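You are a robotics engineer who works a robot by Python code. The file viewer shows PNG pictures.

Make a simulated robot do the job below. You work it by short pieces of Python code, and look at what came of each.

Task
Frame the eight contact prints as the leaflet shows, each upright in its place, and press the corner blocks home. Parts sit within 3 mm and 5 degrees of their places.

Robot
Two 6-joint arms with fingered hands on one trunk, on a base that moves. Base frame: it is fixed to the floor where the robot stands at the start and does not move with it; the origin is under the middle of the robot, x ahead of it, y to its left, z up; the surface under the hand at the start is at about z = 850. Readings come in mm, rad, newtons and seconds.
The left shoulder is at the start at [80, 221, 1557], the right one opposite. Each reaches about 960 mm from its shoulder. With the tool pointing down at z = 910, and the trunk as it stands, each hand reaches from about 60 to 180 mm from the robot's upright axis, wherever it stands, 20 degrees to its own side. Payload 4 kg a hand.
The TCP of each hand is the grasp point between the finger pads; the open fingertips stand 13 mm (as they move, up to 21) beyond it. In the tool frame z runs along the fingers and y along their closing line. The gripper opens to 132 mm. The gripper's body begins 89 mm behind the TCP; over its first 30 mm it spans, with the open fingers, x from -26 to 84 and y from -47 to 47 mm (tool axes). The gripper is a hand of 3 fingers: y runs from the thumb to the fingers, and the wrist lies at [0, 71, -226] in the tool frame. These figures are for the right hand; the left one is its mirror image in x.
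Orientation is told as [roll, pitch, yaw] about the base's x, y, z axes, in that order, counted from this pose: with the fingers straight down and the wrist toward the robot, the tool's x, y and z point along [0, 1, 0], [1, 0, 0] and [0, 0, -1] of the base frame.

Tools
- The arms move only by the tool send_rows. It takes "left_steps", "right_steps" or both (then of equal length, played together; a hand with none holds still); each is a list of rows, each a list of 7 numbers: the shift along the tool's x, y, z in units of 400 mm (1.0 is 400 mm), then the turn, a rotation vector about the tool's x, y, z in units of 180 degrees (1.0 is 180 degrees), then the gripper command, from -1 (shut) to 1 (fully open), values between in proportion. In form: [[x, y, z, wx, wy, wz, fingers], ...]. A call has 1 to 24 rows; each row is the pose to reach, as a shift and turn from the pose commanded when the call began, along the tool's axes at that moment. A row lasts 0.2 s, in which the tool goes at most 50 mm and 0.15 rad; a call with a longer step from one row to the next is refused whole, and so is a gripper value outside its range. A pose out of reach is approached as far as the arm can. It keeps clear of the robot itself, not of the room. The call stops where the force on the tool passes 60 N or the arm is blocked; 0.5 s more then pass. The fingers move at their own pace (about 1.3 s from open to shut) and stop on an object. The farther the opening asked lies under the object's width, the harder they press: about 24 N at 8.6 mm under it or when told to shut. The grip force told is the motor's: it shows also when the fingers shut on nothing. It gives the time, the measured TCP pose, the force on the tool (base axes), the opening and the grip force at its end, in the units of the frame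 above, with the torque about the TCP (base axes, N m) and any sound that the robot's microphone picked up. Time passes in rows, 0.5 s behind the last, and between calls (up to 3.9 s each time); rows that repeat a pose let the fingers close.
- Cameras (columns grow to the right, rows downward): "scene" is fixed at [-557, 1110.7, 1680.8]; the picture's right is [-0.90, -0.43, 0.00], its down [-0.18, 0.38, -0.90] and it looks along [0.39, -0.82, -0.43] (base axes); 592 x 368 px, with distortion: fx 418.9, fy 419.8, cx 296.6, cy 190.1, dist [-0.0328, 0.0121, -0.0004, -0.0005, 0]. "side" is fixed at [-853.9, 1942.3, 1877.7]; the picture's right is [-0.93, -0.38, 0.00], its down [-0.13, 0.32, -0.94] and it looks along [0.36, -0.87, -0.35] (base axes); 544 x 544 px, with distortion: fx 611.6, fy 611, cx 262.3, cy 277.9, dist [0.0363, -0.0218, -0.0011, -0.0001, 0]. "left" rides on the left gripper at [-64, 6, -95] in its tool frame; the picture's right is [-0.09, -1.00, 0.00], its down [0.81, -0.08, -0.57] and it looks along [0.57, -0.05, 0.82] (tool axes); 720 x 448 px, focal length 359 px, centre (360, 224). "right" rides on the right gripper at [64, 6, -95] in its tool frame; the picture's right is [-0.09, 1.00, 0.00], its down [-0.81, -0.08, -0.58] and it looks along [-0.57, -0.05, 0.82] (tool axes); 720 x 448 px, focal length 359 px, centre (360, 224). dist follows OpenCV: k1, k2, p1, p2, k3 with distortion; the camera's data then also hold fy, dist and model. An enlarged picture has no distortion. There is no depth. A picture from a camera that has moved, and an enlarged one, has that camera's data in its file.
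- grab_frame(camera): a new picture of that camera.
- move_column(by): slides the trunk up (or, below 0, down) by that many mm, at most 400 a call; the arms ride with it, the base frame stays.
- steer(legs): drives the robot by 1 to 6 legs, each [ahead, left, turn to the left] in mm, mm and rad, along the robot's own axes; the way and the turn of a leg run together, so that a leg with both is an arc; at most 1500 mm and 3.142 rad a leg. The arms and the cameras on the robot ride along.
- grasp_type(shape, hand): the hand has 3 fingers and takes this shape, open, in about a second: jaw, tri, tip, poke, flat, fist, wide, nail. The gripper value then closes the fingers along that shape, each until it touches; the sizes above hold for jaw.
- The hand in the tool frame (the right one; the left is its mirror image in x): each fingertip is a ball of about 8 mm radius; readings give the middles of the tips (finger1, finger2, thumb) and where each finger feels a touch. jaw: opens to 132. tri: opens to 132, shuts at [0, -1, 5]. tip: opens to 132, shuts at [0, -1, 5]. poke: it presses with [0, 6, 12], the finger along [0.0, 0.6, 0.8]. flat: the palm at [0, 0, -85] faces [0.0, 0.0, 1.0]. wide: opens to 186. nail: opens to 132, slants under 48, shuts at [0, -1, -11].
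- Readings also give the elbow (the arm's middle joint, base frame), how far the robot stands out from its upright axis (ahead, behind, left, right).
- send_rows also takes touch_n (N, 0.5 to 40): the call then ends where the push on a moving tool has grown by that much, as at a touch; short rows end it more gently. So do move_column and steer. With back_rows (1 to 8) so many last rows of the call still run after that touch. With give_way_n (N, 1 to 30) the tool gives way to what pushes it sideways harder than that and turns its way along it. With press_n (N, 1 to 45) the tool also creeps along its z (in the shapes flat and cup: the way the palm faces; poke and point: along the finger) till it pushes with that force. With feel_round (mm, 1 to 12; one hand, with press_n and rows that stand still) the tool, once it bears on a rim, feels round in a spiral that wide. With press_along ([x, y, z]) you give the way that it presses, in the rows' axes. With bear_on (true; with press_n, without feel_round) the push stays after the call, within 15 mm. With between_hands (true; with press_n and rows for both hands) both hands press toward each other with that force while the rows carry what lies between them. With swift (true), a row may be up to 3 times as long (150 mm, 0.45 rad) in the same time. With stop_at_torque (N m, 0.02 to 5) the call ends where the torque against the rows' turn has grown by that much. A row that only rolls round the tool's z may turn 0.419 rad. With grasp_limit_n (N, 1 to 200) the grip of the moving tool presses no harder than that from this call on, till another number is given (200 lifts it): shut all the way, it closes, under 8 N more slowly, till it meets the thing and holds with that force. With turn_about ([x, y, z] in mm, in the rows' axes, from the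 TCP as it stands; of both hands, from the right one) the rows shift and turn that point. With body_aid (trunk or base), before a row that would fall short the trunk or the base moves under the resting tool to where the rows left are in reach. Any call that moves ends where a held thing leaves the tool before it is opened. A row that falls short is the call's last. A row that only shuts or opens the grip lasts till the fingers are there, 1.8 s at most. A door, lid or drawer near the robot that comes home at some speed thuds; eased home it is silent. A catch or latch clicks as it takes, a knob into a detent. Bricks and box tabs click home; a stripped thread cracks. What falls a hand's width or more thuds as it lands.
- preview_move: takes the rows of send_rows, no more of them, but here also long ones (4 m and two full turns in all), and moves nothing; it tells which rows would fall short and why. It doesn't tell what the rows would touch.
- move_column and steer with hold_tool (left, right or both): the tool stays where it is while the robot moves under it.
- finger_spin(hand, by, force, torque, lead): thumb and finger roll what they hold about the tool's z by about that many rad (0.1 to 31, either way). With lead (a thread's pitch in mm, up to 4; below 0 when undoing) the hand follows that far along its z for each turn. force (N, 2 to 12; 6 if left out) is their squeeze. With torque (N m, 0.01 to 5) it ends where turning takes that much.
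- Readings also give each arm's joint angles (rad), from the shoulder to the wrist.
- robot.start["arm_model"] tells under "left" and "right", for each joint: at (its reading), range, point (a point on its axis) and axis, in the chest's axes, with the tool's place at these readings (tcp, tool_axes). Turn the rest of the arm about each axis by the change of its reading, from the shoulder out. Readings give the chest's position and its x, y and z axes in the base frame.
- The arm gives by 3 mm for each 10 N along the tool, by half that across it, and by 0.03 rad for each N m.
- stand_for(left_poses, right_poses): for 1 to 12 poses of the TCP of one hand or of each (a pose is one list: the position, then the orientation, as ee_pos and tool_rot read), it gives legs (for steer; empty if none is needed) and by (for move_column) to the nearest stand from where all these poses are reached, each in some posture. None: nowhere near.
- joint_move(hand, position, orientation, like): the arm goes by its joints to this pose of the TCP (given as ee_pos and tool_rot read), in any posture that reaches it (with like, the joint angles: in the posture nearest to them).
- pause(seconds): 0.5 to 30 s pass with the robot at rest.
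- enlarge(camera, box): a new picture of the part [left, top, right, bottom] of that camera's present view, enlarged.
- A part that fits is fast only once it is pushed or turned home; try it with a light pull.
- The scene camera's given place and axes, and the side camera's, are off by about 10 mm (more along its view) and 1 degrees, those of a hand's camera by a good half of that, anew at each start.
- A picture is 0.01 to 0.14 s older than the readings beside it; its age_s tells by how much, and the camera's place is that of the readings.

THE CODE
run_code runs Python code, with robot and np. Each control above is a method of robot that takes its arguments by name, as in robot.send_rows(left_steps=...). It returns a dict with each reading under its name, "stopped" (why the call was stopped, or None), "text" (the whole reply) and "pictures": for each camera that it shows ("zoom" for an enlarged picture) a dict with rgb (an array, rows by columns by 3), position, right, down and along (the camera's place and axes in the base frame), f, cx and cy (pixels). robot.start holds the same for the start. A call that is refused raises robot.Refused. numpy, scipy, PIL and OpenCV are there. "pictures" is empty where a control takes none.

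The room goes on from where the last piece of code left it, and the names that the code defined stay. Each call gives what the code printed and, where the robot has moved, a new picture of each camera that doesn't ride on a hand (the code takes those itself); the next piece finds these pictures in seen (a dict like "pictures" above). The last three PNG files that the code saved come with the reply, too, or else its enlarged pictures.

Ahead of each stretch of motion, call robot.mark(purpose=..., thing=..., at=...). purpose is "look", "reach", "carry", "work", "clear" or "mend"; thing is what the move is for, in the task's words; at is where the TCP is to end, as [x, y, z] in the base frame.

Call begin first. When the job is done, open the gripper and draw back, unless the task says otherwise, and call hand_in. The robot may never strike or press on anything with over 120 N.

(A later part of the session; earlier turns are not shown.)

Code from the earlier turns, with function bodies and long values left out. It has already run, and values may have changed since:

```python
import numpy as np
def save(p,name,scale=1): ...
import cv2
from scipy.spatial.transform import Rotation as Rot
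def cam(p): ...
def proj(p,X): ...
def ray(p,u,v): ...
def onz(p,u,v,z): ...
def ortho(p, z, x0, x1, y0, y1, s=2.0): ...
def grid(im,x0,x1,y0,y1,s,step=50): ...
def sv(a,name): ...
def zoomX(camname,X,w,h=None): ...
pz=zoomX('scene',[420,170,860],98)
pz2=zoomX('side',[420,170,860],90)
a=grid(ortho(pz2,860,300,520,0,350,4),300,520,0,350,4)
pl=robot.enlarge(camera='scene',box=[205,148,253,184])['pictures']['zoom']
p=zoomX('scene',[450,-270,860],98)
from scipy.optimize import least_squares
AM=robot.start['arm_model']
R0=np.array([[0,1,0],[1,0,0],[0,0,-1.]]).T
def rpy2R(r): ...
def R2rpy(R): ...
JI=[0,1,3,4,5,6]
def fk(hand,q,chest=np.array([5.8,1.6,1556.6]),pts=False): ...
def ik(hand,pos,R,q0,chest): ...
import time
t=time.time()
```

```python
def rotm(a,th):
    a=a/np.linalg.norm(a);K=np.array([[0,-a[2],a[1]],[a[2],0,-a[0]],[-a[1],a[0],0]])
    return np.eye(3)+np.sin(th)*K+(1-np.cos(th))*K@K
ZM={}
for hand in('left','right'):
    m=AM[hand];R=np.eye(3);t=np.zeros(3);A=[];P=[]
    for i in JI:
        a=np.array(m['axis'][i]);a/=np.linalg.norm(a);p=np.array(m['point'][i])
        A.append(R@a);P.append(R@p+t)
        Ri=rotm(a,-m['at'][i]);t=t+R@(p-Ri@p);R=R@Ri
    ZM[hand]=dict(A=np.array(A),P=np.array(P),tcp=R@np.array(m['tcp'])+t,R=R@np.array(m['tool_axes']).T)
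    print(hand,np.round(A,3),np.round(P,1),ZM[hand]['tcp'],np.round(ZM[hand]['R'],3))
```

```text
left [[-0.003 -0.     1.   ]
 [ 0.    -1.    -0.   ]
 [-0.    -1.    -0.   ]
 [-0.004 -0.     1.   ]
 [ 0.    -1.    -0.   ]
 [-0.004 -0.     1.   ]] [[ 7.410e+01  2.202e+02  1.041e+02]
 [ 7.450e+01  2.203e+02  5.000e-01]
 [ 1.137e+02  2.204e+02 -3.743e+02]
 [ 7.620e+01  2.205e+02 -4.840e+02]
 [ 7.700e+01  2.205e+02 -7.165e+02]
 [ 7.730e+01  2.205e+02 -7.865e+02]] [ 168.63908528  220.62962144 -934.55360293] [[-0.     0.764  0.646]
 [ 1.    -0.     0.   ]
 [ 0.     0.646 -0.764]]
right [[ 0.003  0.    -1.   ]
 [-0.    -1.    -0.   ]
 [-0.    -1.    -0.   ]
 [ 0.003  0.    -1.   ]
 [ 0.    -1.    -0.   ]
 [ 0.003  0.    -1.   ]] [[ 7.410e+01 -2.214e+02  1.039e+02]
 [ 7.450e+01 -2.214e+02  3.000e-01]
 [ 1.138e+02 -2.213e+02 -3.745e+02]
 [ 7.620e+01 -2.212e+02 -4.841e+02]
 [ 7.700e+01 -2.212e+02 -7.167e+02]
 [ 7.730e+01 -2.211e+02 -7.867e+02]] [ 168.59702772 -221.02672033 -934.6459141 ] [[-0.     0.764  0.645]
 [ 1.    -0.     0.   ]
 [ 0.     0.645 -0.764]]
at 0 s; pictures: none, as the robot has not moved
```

```python
def aik(hand,pos,R,chest,flip=-1):
    Z=ZM[hand];sg=1 if hand=='left' else -1
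    wt=Z['R'].T@(Z['P'][4]-Z['tcp'])
    W=np.array(pos)+R@wt-chest; d=W-Z['P'][1]
    yaw=np.arctan2(d[1],d[0]);r=np.hypot(d[0],d[1]);D=np.hypot(r,d[2])
    u=(Z['P'][2]-Z['P'][1])[[0,2]];f=(Z['P'][4]-Z['P'][2])[[0,2]]
    lu,lf=np.linalg.norm(u),np.linalg.norm(f);au=np.arctan2(u[0],-u[1]);af=np.arctan2(f[0],-f[1])
    c=(D*D-lu*lu-lf*lf)/(2*lu*lf)
    if abs(c)>1: return None,-(D-lu-lf)/100-0.2
    e=np.arccos(c);q4=e-(af-au)
    q2=np.arctan2(r,-d[2])-np.arctan2(lf*np.sin(e),lu+lf*np.cos(e))-au
    Rf=rotm(np.array([0,0,1.]),yaw)@rotm(np.array([0,-1.,0]),q2+q4)
    M=Rf.T@R@Z['R'].T
    # M=Rz(a)Ry(b)Rz(c), b=-q6
    b=np.arccos(np.clip(M[2,2],-1,1))*(-flip)
    s=np.sign(b);a=np.arctan2(s*M[1,2],s*M[0,2]);c=np.arctan2(s*M[2,1],-s*M[2,0])
    q=np.array([sg*yaw,q2,0,q4,sg*a,-b,sg*c])
    rg=np.array(AM[hand]['range'])
    mg=np.min(np.r_[(q-rg[:,0])[JI],(rg[:,1]-q)[JI]])
    return q,mg
ch0=np.array([5.8,1.6,1556.6])
print(aik('right',robot.start['right_ee_pos'],rpy2R(robot.start['right_tool_rot']),ch0))
PT=[('prFarL',[465,295,870]),('prFarR',[448,65,870]),('prNearR',[375,65,870]),('frFarL',[480,-175,870]),('frFarR',[460,-370,870]),('frNearR',[395,-365,870]),('mat',[575,180,880]),('glass',[730,170,880]),('rail',[690,-90,880]),('block',[380,-70,880])]
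for hand in ('right','left'):
 for dz in [0,-100,-200,-300]:
  ch=ch0+[0,0,dz];print(hand,'dz',dz)
  for name,P in PT:
    s=name.ljust(8)
    for yaw in [-135,-90,-45,0,45,90,135,180]:
        q,mg=aik(hand,P,rpy2R([0,0,np.radians(yaw)]),ch)
        s+=f' {yaw}:'+('--  ' if mg<0 else f'{mg:.2f}')
    print(s)
```

```text
(array([-0.2163226 ,  0.68826588,  0.        ,  0.61833093,  0.15303563,
       -1.99415642,  0.23149982]), np.float64(0.012973583424476853))
right dz 0
prFarL   -135:--   -90:--   -45:--   0:--   45:--   90:--   135:--   180:--  
prFarR   -135:0.08 -90:0.91 -45:0.45 0:0.18 45:0.13 90:0.24 135:0.59 180:0.86
prNearR  -135:--   -90:0.94 -45:0.45 0:0.10 45:--   90:0.11 135:0.47 180:0.96
frFarL   -135:0.88 -90:0.52 -45:0.13 0:--   45:0.06 90:0.39 135:0.88 180:0.06
frFarR   -135:0.71 -90:0.26 -45:0.01 0:0.01 45:0.25 90:0.69 135:0.54 180:0.49
frNearR  -135:0.64 -90:0.19 -45:--   0:--   45:0.23 90:0.69 135:0.48 180:0.60
mat      -135:--   -90:--   -45:--   0:--   45:--   90:--   135:--   180:--  
glass    -135:--   -90:--   -45:--   0:--   45:--   90:--   135:--   180:--  
rail     -135:--   -90:--   -45:--   0:--   45:--   90:--   135:--   180:0.35
block    -135:0.43 -90:0.69 -45:0.21 0:--   45:--   90:0.14 135:0.59 180:0.64
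right dz -100
prFarL   -135:0.09 -90:0.77 -45:--   0:--   45:--   90:--   135:--   180:0.62
prFarR   -135:0.03 -90:0.66 -45:0.20 0:--   45:--   90:--   135:0.35 180:0.69
prNearR  -135:--   -90:0.70 -45:0.21 0:--   45:--   90:--   135:0.24 180:0.72
frFarL   -135:0.71 -90:0.29 -45:--   0:--   45:--   90:0.15 135:0.64 180:0.02
frFarR   -135:0.48 -90:0.01 -45:--   0:--   45:--   90:0.46 135:0.41 180:0.37
frNearR  -135:0.42 -90:--   -45:--   0:--   45:--   90:0.47 135:0.36 180:0.46
mat      -135:0.02 -90:0.76 -45:--   0:--   45:--   90:--   135:--   180:0.80
glass    -135:--   -90:--   -45:--   0:--   45:--   90:--   135:--   180:--  
rail     -135:0.66 -90:0.58 -45:--   0:--   45:--   90:--   135:0.81 180:0.17
block    -135:0.32 -90:0.46 -45:--   0:--   45:--   90:--   135:0.37 180:0.49
right dz -200
prFarL   -135:0.04 -90:0.62 -45:0.43 0:--   45:--   90:--   135:0.32 180:0.66
prFarR   -135:0.00 -90:0.43 -45:--   0:--   45:--   90:--   135:0.13 180:0.55
prNearR  -135:--   -90:0.45 -45:0.00 0:--   45:--   90:--   135:0.02 180:0.47
frFarL   -135:0.51 -90:0.07 -45:--   0:--   45:--   90:--   135:0.40 180:--  
frFarR   -135:0.25 -90:--   -45:--   0:--   45:--   90:0.23 135:0.31 180:0.27
frNearR  -135:0.19 -90:--   -45:--   0:--   45:--   90:0.24 135:0.26 180:0.34
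mat      -135:--   -90:0.64 -45:0.28 0:--   45:--   90:--   135:0.37 180:0.64
glass    -135:--   -90:--   -45:--   0:--   45:--   90:--   135:--   180:--  
rail     -135:0.52 -90:0.39 -45:0.09 0:--   45:--   90:0.20 135:0.57 180:0.11
block    -135:0.23 -90:0.23 -45:--   0:--   45:--   90:--   135:0.14 180:0.29
right dz -300
prFarL   -135:0.01 -90:0.50 -45:0.22 0:--   45:--   90:--   135:0.09 180:0.45
prFarR   -135:--   -90:0.20 -45:--   0:--   45:--   90:--   135:--   180:0.30
prNearR  -135:--   -90:0.19 -45:--   0:--   45:--   90:--   135:--   180:0.21
frFarL   -135:0.24 -90:--   -45:--   0:--   45:--   90:--   135:0.15 180:--  
frFarR   -135:0.03 -90:--   -45:--   0:--   45:--   90:0.02 135:0.21 180:0.18
frNearR  -135:--   -90:--   -45:--   0:--   45:--   90:--   135:0.14 180:0.15
mat      -135:--   -90:0.43 -45:0.07 0:--   45:--   90:--   135:0.18 180:0.51
glass    -135:0.18 -90:--   -45:--   0:--   45:--   90:--   135:--   180:0.45
rail     -135:0.42 -90:0.20 -45:--   0:--   45:--   90:--   135:0.37 180:0.07
block    -135:0.09 -90:--   -45:--   0:--   45:--   90:--   135:--   180:0.11
left dz 0
prFarL   -135:0.80 -90:0.56 -45:0.15 0:--   45:0.03 90:0.34 135:0.82 180:0.19
prFarR   -135:0.68 -90:0.24 -45:--   0:--   45:0.25 90:0.70 135:0.50 180:0.54
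prNearR  -135:0.60 -90:0.15 -45:--   0:--   45:0.25 90:0.73 135:0.40 180:0.69
frFarL   -135:--   -90:--   -45:--   0:--   45:--   90:0.75 135:--   180:0.75
frFarR   -135:--   -90:--   -45:--   0:--   45:--   90:--   135:--   180:--  
frNearR  -135:--   -90:--   -45:--   0:--   45:--   90:--   135:--   180:--  
mat      -135:0.94 -90:0.49 -45:0.27 0:--   45:0.29 90:0.58 135:0.90 180:0.01
glass    -135:--   -90:--   -45:--   0:--   45:--   90:--   135:--   180:--  
rail     -135:--   -90:--   -45:--   0:--   45:--   90:--   135:--   180:--  
block    -135:0.45 -90:0.09 -45:--   0:0.08 45:0.43 90:0.93 135:--   180:0.94
left dz -100
prFarL   -135:0.63 -90:0.33 -45:--   0:--   45:--   90:0.10 135:0.59 180:0.12
prFarR   -135:0.46 -90:--   -45:--   0:--   45:0.00 90:0.47 135:0.38 180:0.40
prNearR  -135:0.38 -90:--   -45:--   0:--   45:0.01 90:0.50 135:0.29 180:0.54
frFarL   -135:0.41 -90:0.17 -45:--   0:0.17 45:0.41 90:0.83 135:--   180:0.83
frFarR   -135:--   -90:--   -45:--   0:--   45:--   90:--   135:--   180:--  
frNearR  -135:--   -90:--   -45:--   0:--   45:--   90:0.61 135:0.35 180:--  
mat      -135:0.69 -90:0.24 -45:--   0:--   45:--   90:0.33 135:0.72 180:--  
glass    -135:0.63 -90:--   -45:--   0:--   45:--   90:--   135:0.72 180:--  
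rail     -135:--   -90:--   -45:--   0:--   45:--   90:--   135:0.40 180:0.44
block    -135:0.22 -90:--   -45:--   0:--   45:0.20 90:0.68 135:--   180:0.70
left dz -200
prFarL   -135:0.47 -90:0.11 -45:--   0:--   45:--   90:--   135:0.35 180:0.07
prFarR   -135:0.23 -90:--   -45:--   0:--   45:--   90:0.25 135:0.28 180:0.30
prNearR  -135:0.15 -90:--   -45:--   0:--   45:--   90:0.27 135:0.21 180:0.31
frFarL   -135:0.19 -90:--   -45:--   0:--   45:0.18 90:0.59 135:--   180:0.59
frFarR   -135:--   -90:--   -45:--   0:--   45:--   90:0.62 135:0.16 180:0.39
frNearR  -135:--   -90:--   -45:--   0:--   45:0.57 90:0.47 135:0.23 180:0.66
mat      -135:0.45 -90:0.03 -45:--   0:--   45:--   90:0.12 135:0.53 180:--  
glass    -135:0.69 -90:0.36 -45:--   0:--   45:--   90:0.41 135:0.68 180:--  
rail     -135:0.49 -90:--   -45:--   0:--   45:--   90:0.63 135:0.26 180:0.46
block    -135:0.01 -90:--   -45:--   0:--   45:--   90:0.43 135:--   180:0.45
left dz -300
prFarL   -135:0.26 -90:--   -45:--   0:--   45:--   90:--   135:0.11 180:0.02
prFarR   -135:0.01 -90:--   -45:--   0:--   45:--   90:0.02 135:0.19 180:0.21
prNearR  -135:--   -90:--   -45:--   0:--   45:--   90:0.02 135:0.10 180:0.12
frFarL   -135:0.00 -90:--   -45:--   0:--   45:0.00 90:0.37 135:--   180:0.37
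frFarR   -135:--   -90:--   -45:--   0:--   45:0.47 90:0.49 135:0.10 180:0.58
frNearR  -135:0.13 -90:--   -45:--   0:0.14 45:0.35 90:0.38 135:0.17 180:0.44
mat      -135:0.23 -90:--   -45:--   0:--   45:--   90:--   135:0.29 180:--  
glass    -135:0.48 -90:0.13 -45:--   0:--   45:--   90:0.20 135:0.54 180:--  
rail     -135:0.40 -90:--   -45:--   0:--   45:--   90:0.47 135:0.20 180:0.36
block    -135:--   -90:--   -45:--   0:--   45:--   90:0.18 135:--   180:0.19
at 0 s; pictures: none, as the robot has not moved
```

```python
import pickle
def mosaic(camname,k=2,box=None):
    W,H={'left':(720,448),'right':(720,448),'scene':(592,368),'side':(544,544)}[camname]
    if box is None: box=[0,0,W,H]
    tw,th=W/k,H/k
    nx=int(np.ceil((box[2]-box[0])/tw-1e-6));ny=int(np.ceil((box[3]-box[1])/th-1e-6))
    T=[]
    for j in range(ny):
        for i in range(nx):
            l=min(box[0]+i*tw,W-tw);t=min(box[1]+j*th,H-th)
            r=robot.enlarge(camera=camname,box=[float(l),float(t),float(l+tw),float(t+th)])
            T.append(r['pictures']['zoom'])
    f=T[0]['f']
    x0=min(-t['cx']/t['f'] for t in T);y0=min(-t['cy']/t['f'] for t in T)
    x1=max((t['rgb'].shape[1]-t['cx'])/t['f'] for t in T);y1=max((t['rgb'].shape[0]-t['cy'])/t['f'] for t in T)
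    out=np.zeros((int(round((y1-y0)*f)),int(round((x1-x0)*f)),3),np.uint8);cx=-x0*f;cy=-y0*f
    for t in T:
        s=f/t['f'];M=np.array([[s,0,cx-s*t['cx']],[0,s,cy-s*t['cy']]])
        w=cv2.warpAffine(np.asarray(t['rgb']).astype(np.uint8),M,out.shape[1::-1],flags=cv2.INTER_LINEAR,borderMode=cv2.BORDER_REPLICATE)
        m=cv2.warpAffine(np.ones(t['rgb'].shape[:2],np.uint8),M,out.shape[1::-1],flags=cv2.INTER_NEAREST)>0
        out[m]=w[m]
    p=dict(rgb=out,f=f,cx=cx,cy=cy,cam=camname,**{k_:np.array(T[0][k_]) for k_ in('position','right','down','along')})
    p['tiles']=[(t['f'],t['cx'],t['cy'],t['rgb'].shape) for t in T]
    p['read']={k_:v for k_,v in r.items() if k_ not in('pictures',)}
    return p
t=time.time()
V={}
V['L0']=mosaic('left',2);V['R0']=mosaic('right',2)
print(V['R0']['tiles'],V['R0']['read'])
V['S0']=mosaic('scene',6,[40,130,290,295]);V['D0']=mosaic('side',6,[0,220,240,385])
print(V['S0']['tiles'][:2],V['S0']['rgb'].shape,V['D0']['rgb'].shape,time.time()-t)
save(V['S0'],'z1.png');save(V['D0'],'z2.png');save(V['R0'],'r.png')
```

```text
[(718.5, 720.0, 448.0, (448, 720, 3)), (718.5, 0.0, 448.0, (448, 720, 3)), (718.5, 720.0, 0.0, (448, 720, 3)), (718.5, 0.0, 0.0, (448, 720, 3))] {'stopped': None, 'text': '2.00 times; it has an f, cx and cy of its own', '2.00 times; it has an f, cx and cy of its own': ''}
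[(2461.1, 1523.3, 360.7, (373, 592, 3)), (2498.5, 945.9, 362.3, (373, 592, 3))] (1100, 1758, 3) (1091, 1629, 3) 13.377365112304688
at 0 s; pictures: z1.png, z2.png, r.png
```

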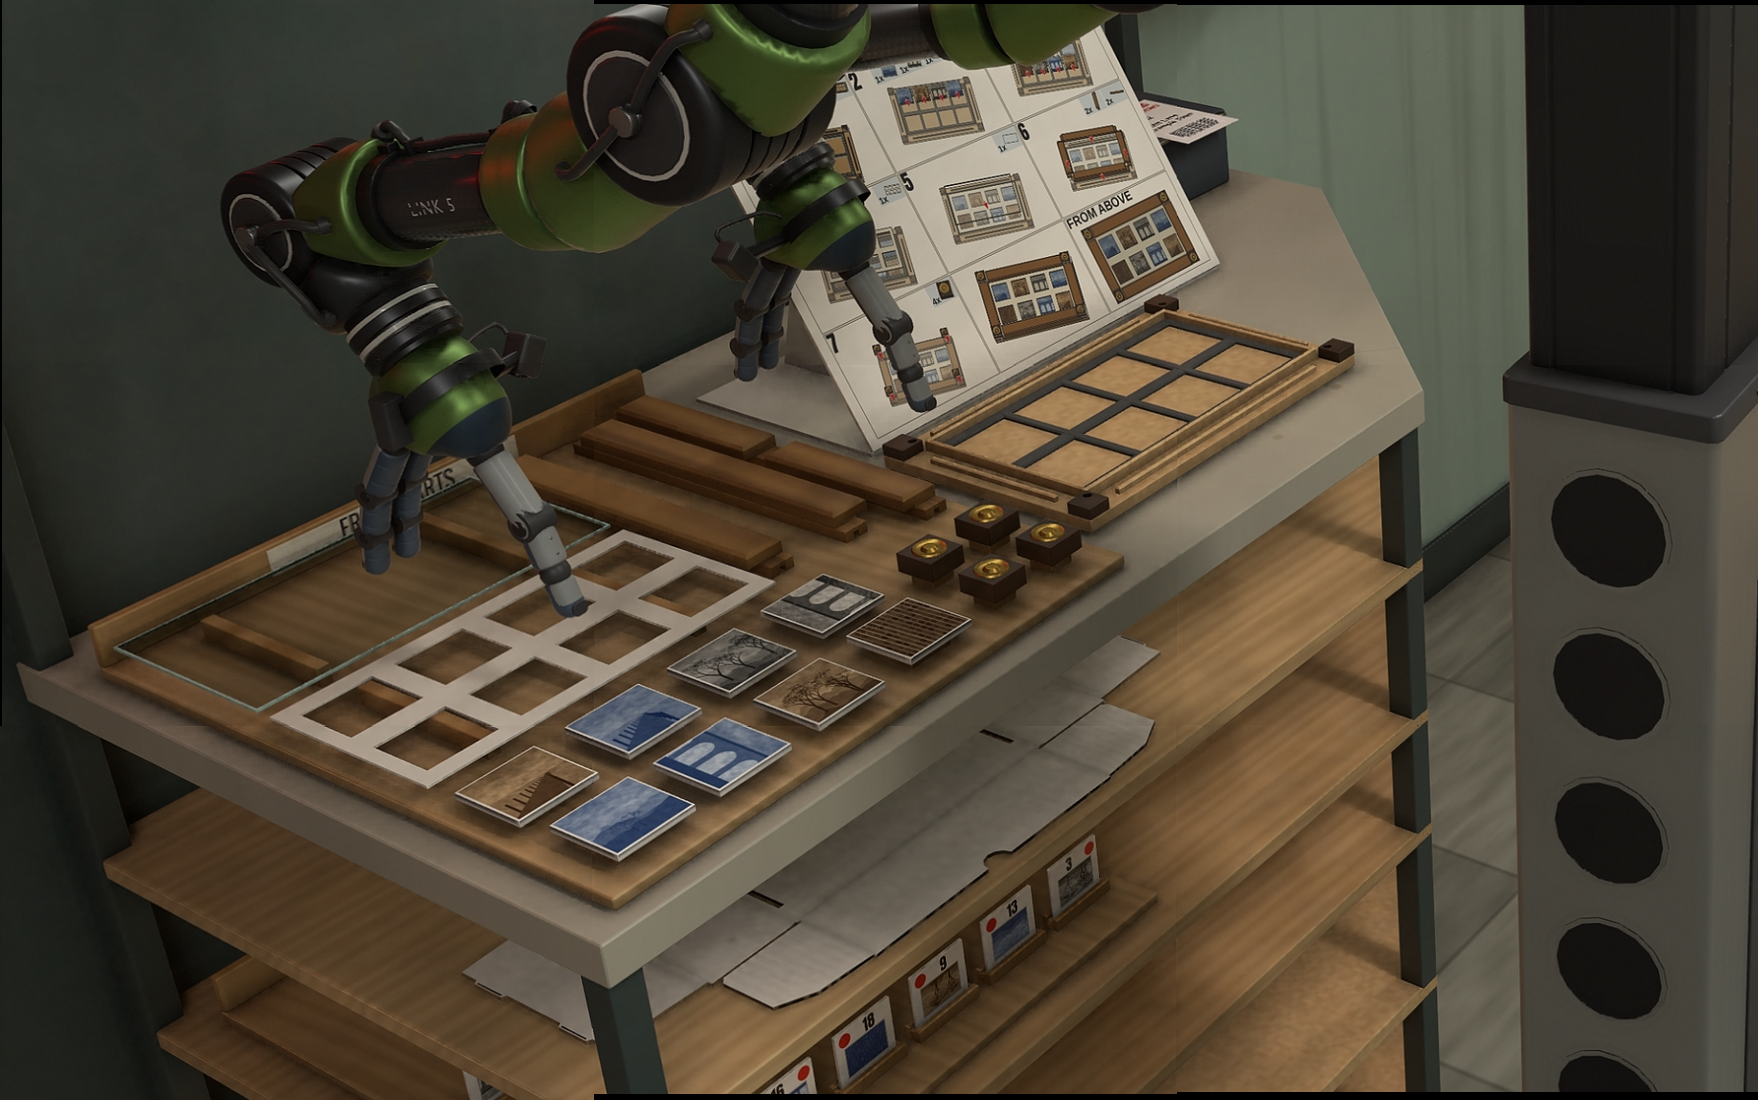

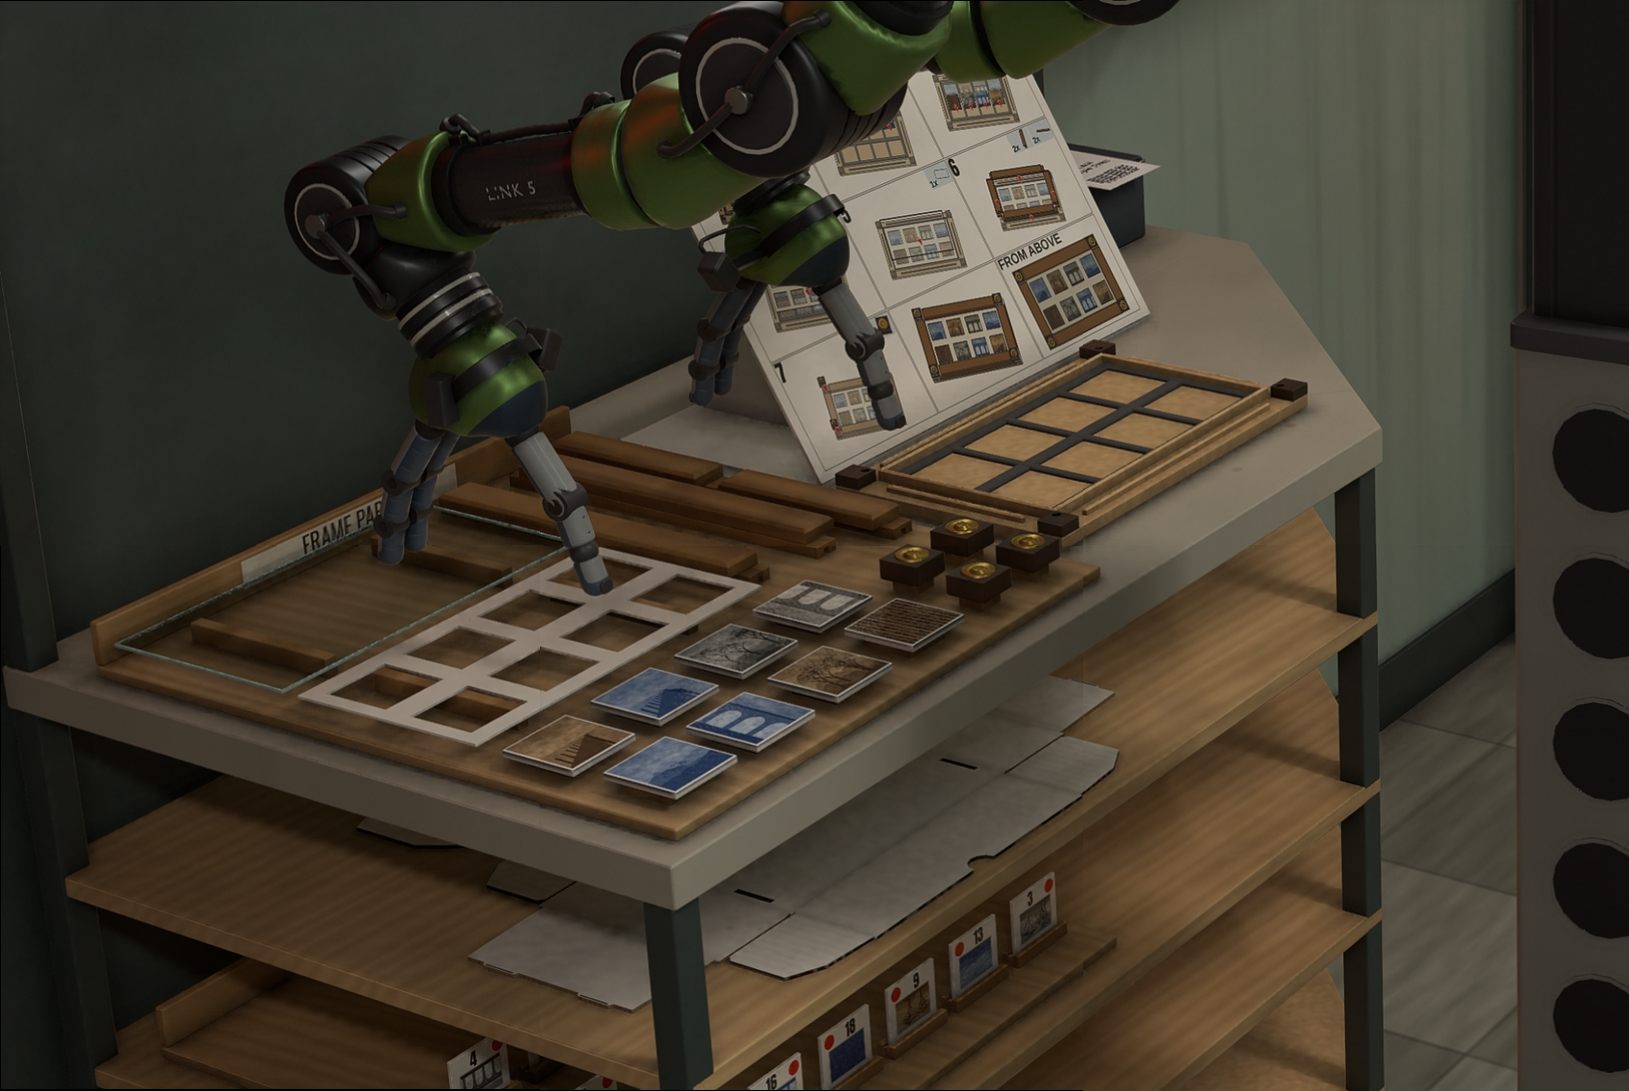

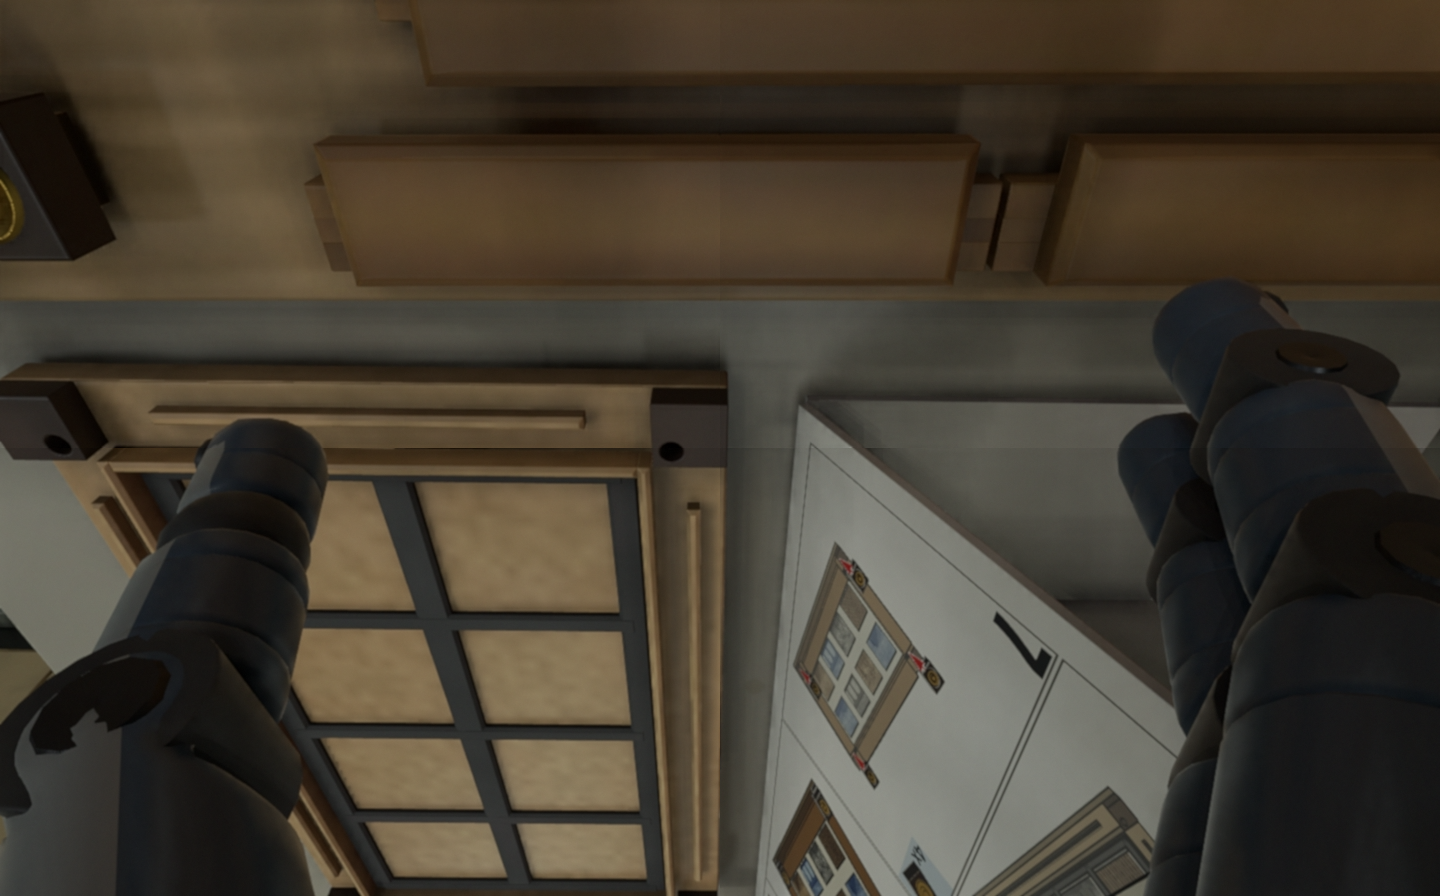

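```python
st=robot.start
def pose(r,hand): return np.array(r[hand+'_ee_pos'],float),rpy2R(r[hand+'_tool_rot'])
for key,hand in(('L0','left'),('R0','right')):
    p=V[key];T,Rt=pose(st,hand);p['T']=T;p['Rt']=Rt;p['tips']=np.array(st[hand+'_fingertips'])
    print(key,'cam in tool',Rt.T@(p['position']-T),[np.round(Rt.T@p[k],4) for k in('right','down','along')])
    im=p['rgb'].copy()
    for tp in p['tips']:
        X=T+Rt@tp;uv=proj(p,X)[0];d=np.linalg.norm(X-p['position'])
        cv2.circle(im,tuple(int(x) for x in uv),int(8*p['f']/((X-p['position'])@p['along'])),(255,255,0),1)
    sv(im,key+'.png')
```

```text
L0 cam in tool [-61.50706925   6.66004116 -94.62739711] [array([-0.0934, -0.9956,  0.0023]), array([ 0.815 , -0.0777, -0.5743]), array([ 0.572 , -0.0518,  0.8186])]
R0 cam in tool [ 64.31572865   5.08137887 -94.97471578] [array([-8.98e-02,  9.96e-01, -1.00e-04]), array([-0.8154, -0.0735, -0.5741]), array([-0.5718, -0.0514,  0.8188])]
at 0 s; pictures: L0.png, R0.png
```

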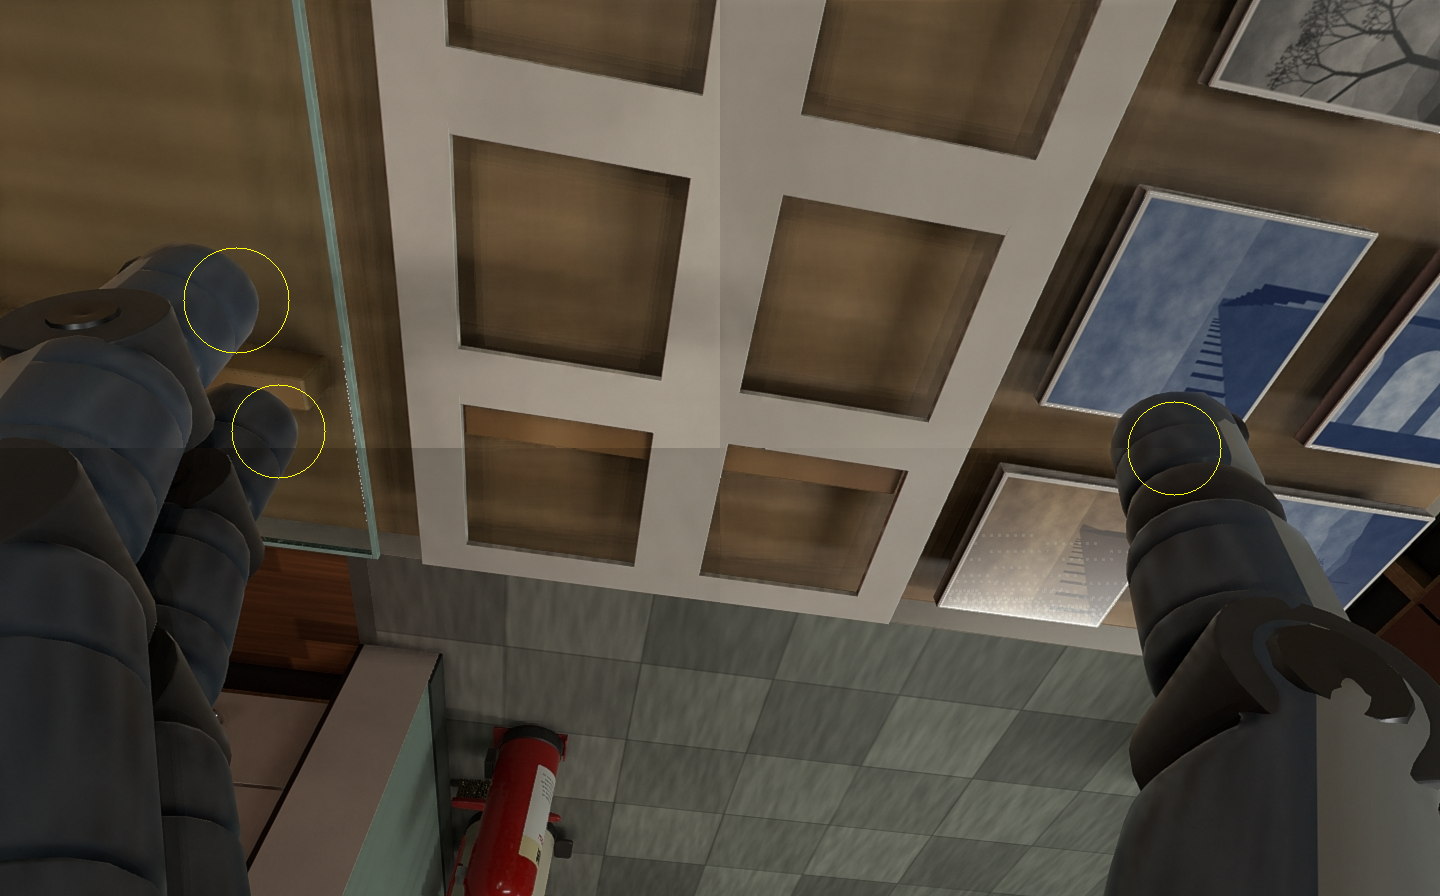

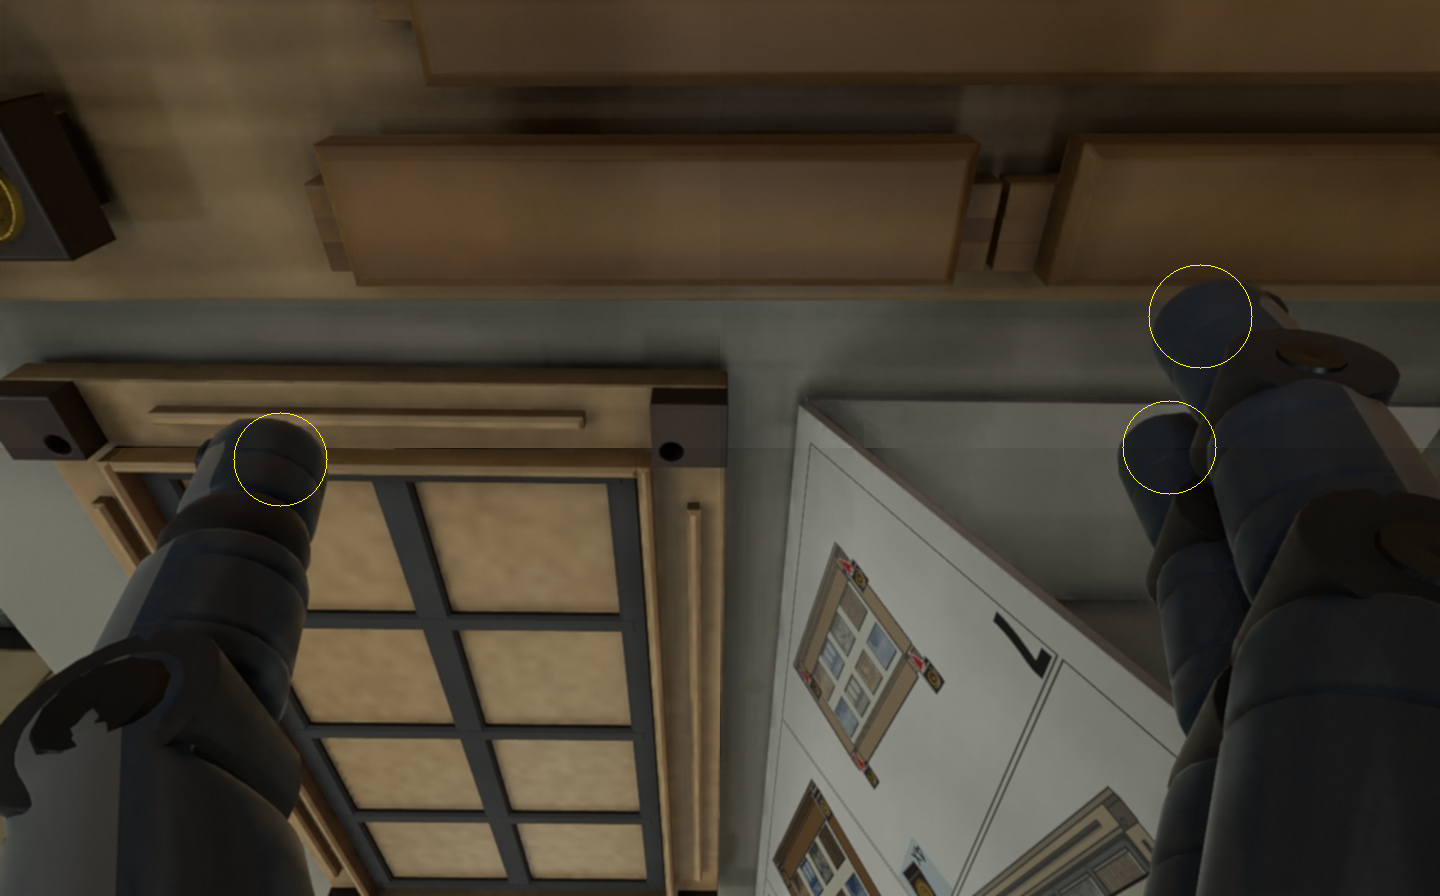

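```python
OBS={
'mat_nl':{'S0':(428,785),'D0':(477,742),'L0':(890,622)},
'mat_fl':{'S0':(271,718),'D0':(299,696),'L0':(423,563)},
'mat_nr':{'S0':(774,579),'D0':(761,587)},
'ss_fl':{'S0':(456,792),'D0':(503,751),'L0':(939,607)},
'ss_fr':{'S0':(535,746),'D0':(568,714),'L0':(1003,465)},
'ss_nl':{'S0':(520,821),'D0':(571,772),'L0':(1098,626)},
'bs_fl':{'S0':(566,727),'D0':(592,701),'L0':(1041,404)},
'bs_fr':{'S0':(638,684),'D0':(653,667),'L0':(1146,186)},
'bs_nr':{'S0':(700,710),'D0':(718,686),'L0':(1378,233)},
'gt_fl':{'S0':(668,667),'D0':(675,654),'L0':(1209,86)},
'ba_fl':{'S0':(654,761),'D0':(687,725),'L0':(1306,446)},
'bm_nr':{'S0':(695,806),'D0':(737,757),'L0':(1434,516)},
'gl_nl':{'S0':(257,709),'D0':(282,690),'L0':(378,556)},
'gl_fl':{'S0':(115,650),'D0':(116,645)},
'h_fl':{'S0':(912,442),'D0':(860,471),'R0':(671,452)},
'h_nl':{'S0':(1087,496),'D0':(1058,517),'R0':(58,444)},
'h_fr':{'S0':(1162,302),'D0':(1098,349)},
'h_nr':{'S0':(1330,346),'D0':(1283,386)},
'leaf_bl':{'S0':(875,446),'D0':(822,477),'R0':(801,405)},
'leaf_br':{'S0':(1220,264),'D0':(1150,314)},
'leaf7':{'S0':(821,334),'D0':(770,366),'R0':(1060,655)},
'tray_nl':{'S0':(615,897),'D0':(677,831)},
'tray_nr':{'S0':(1123,560),'D0':(1099,570)},
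'tab_nl':{'S0':(606,948),'D0':(673,867)},
'wall_tl':{'S0':(91,625),'D0':(93,620)},
'wall_tr':{'S0':(640,370),'D0':(566,406)},
'Lthumb':{'S0':(568,605),'D0':(597,584)},
'Rthumb':{'S0':(922,400),'D0':(892,418)},
'Lf2':{'S0':(376,560),'D0':(392,553)},
'Rf1':{'S0':(746,369),'D0':(702,394)},
}
KN={'Lthumb':V['L0']['T']+V['L0']['Rt']@V['L0']['tips'][2],'Rthumb':V['R0']['T']+V['R0']['Rt']@V['R0']['tips'][2],
    'Lf2':V['L0']['T']+V['L0']['Rt']@V['L0']['tips'][1],'Rf1':V['R0']['T']+V['R0']['Rt']@V['R0']['tips'][0]}
def adj(p,d):
    q=dict(p);Rr=Rot.from_rotvec(d[3:]).as_matrix()
    q['position']=p['position']+d[:3]
    for k in('right','down','along'):q[k]=Rr@p[k]
    return q
def tri(views):
    A=np.zeros((3,3));b=np.zeros(3)
    for p,uv in views:
        d=ray(p,*uv);M=np.eye(3)-np.outer(d,d);A+=M;b+=M@p['position']
    return np.linalg.solve(A,b)
cams=['S0','D0','L0','R0'];names=list(OBS)
X0=np.array([tri([(V[c],uv) for c,uv in OBS[n].items()]) for n in names])
def res(x):
    C={c:adj(V[c],x[6*i:6*i+6]) for i,c in enumerate(cams)};X=x[24:].reshape(-1,3);r=[]
    for n,P in zip(names,X):
        for c,uv in OBS[n].items(): r+=list((proj(C[c],P)[0]-uv)/(3 if n in KN else 1.5))
        if n in KN: r+=list((P-KN[n])/1.5)
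    for i,c in enumerate(cams):
        s=1 if i<2 else .4
        r+=list(x[6*i:6*i+3]/(10*s))+list(x[6*i+3:6*i+6]/(0.015*s))
    zs=[X[names.index(n)][2] for n in names if n[:3] in('ss_','bs_','gt_','ba_','bm_')];r+=list((np.array(zs)-np.mean(zs))/.3)
    zs=[X[names.index(n)][2] for n in names if n[:2]=='h_'];r+=list((np.array(zs)-np.mean(zs))/.3)
    return np.array(r)
s=least_squares(res,np.r_[np.zeros(24),X0.ravel()],x_scale='jac')
print(np.sqrt(np.mean(s.fun**2)));print(np.round(s.x[:24].reshape(4,6),4))
for n,P in zip(names,s.x[24:].reshape(-1,3)):print(n,np.round(P,1))
ADJ={c:s.x[6*i:6*i+6] for i,c in enumerate(cams)}
```

```text
0.6186966775579401
[[-5.68590e+00  3.48050e+00  1.18107e+01  4.00000e-03 -1.21000e-02
   9.90000e-03]
 [ 2.86150e+00 -5.74170e+00  3.07120e+00 -4.30000e-03  6.10000e-03
   7.90000e-03]
 [-2.86010e+00  6.54900e-01 -3.50320e+00  6.00000e-04 -3.50000e-03
  -7.10000e-03]
 [ 1.77130e+00  8.72200e-01 -4.44290e+00 -1.30000e-03  5.60000e-03
   3.00000e-04]]
mat_nl [535.1 333.5 875.2]
mat_fl [681.7 321.8 873.5]
mat_nr [515.8  63.8 873.1]
ss_fl [519.2 329.3 871.3]
ss_fr [516.  272.1 871. ]
ss_nl [464.3 334.  871.1]
bs_fl [512.6 251.4 871.2]
bs_fr [508.8 195.3 871.1]
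bs_nr [452.5 200.8 871.2]
gt_fl [504.8 175.1 871.3]
ba_fl [436.6 257.7 871.5]
bm_nr [384.7 279.1 871.1]
gl_nl [695.  320.1 873.9]
gl_fl [839.5 309.4 873.3]
h_fl [ 566.9 -141.1  871.2]
h_nl [ 397.7 -124.5  871. ]
h_fr [ 539.8 -432.2  871.1]
h_nr [ 368.6 -416.   871.1]
leaf_bl [ 603.  -137.2  860. ]
leaf_br [ 551.5 -538.4  863.2]
leaf7 [ 648.1 -150.5  938.4]
tray_nl [381.  348.3 855. ]
tray_nr [335.5 -75.  860.1]
tab_nl [363.6 375.7 847. ]
wall_tl [854.7 310.7 888.6]
wall_tr [ 815.2 -125.4  887.7]
Lthumb [525.1 221.3 937.2]
Rthumb [509.  -93.2 938.6]
Lf2 [675.  232.7 936.5]
Rf1 [658.7 -81.6 936.8]
at 0 s; pictures: none, as the robot has not moved
```

```python
CA={c:adj(V[c],ADJ[c]) for c in cams}
def fixS(p,c): 
    q=dict(p)
    for k in('position','right','down','along'):q[k]=CA[c][k]
    return q
pa=fixS(robot.enlarge(camera='scene',box=[0,0,296,184])['pictures']['zoom'],'S0')
pb=fixS(robot.enlarge(camera='side',box=[0,0,272,272])['pictures']['zoom'],'D0')
pc=fixS(robot.enlarge(camera='side',box=[60,272,332,544])['pictures']['zoom'],'D0')
save(pa,'z1.png',2);save(pb,'z2.png',2);save(pc,'z3.png',2)
```

```text
at 0 s; pictures: z1.png, z2.png, z3.png
```

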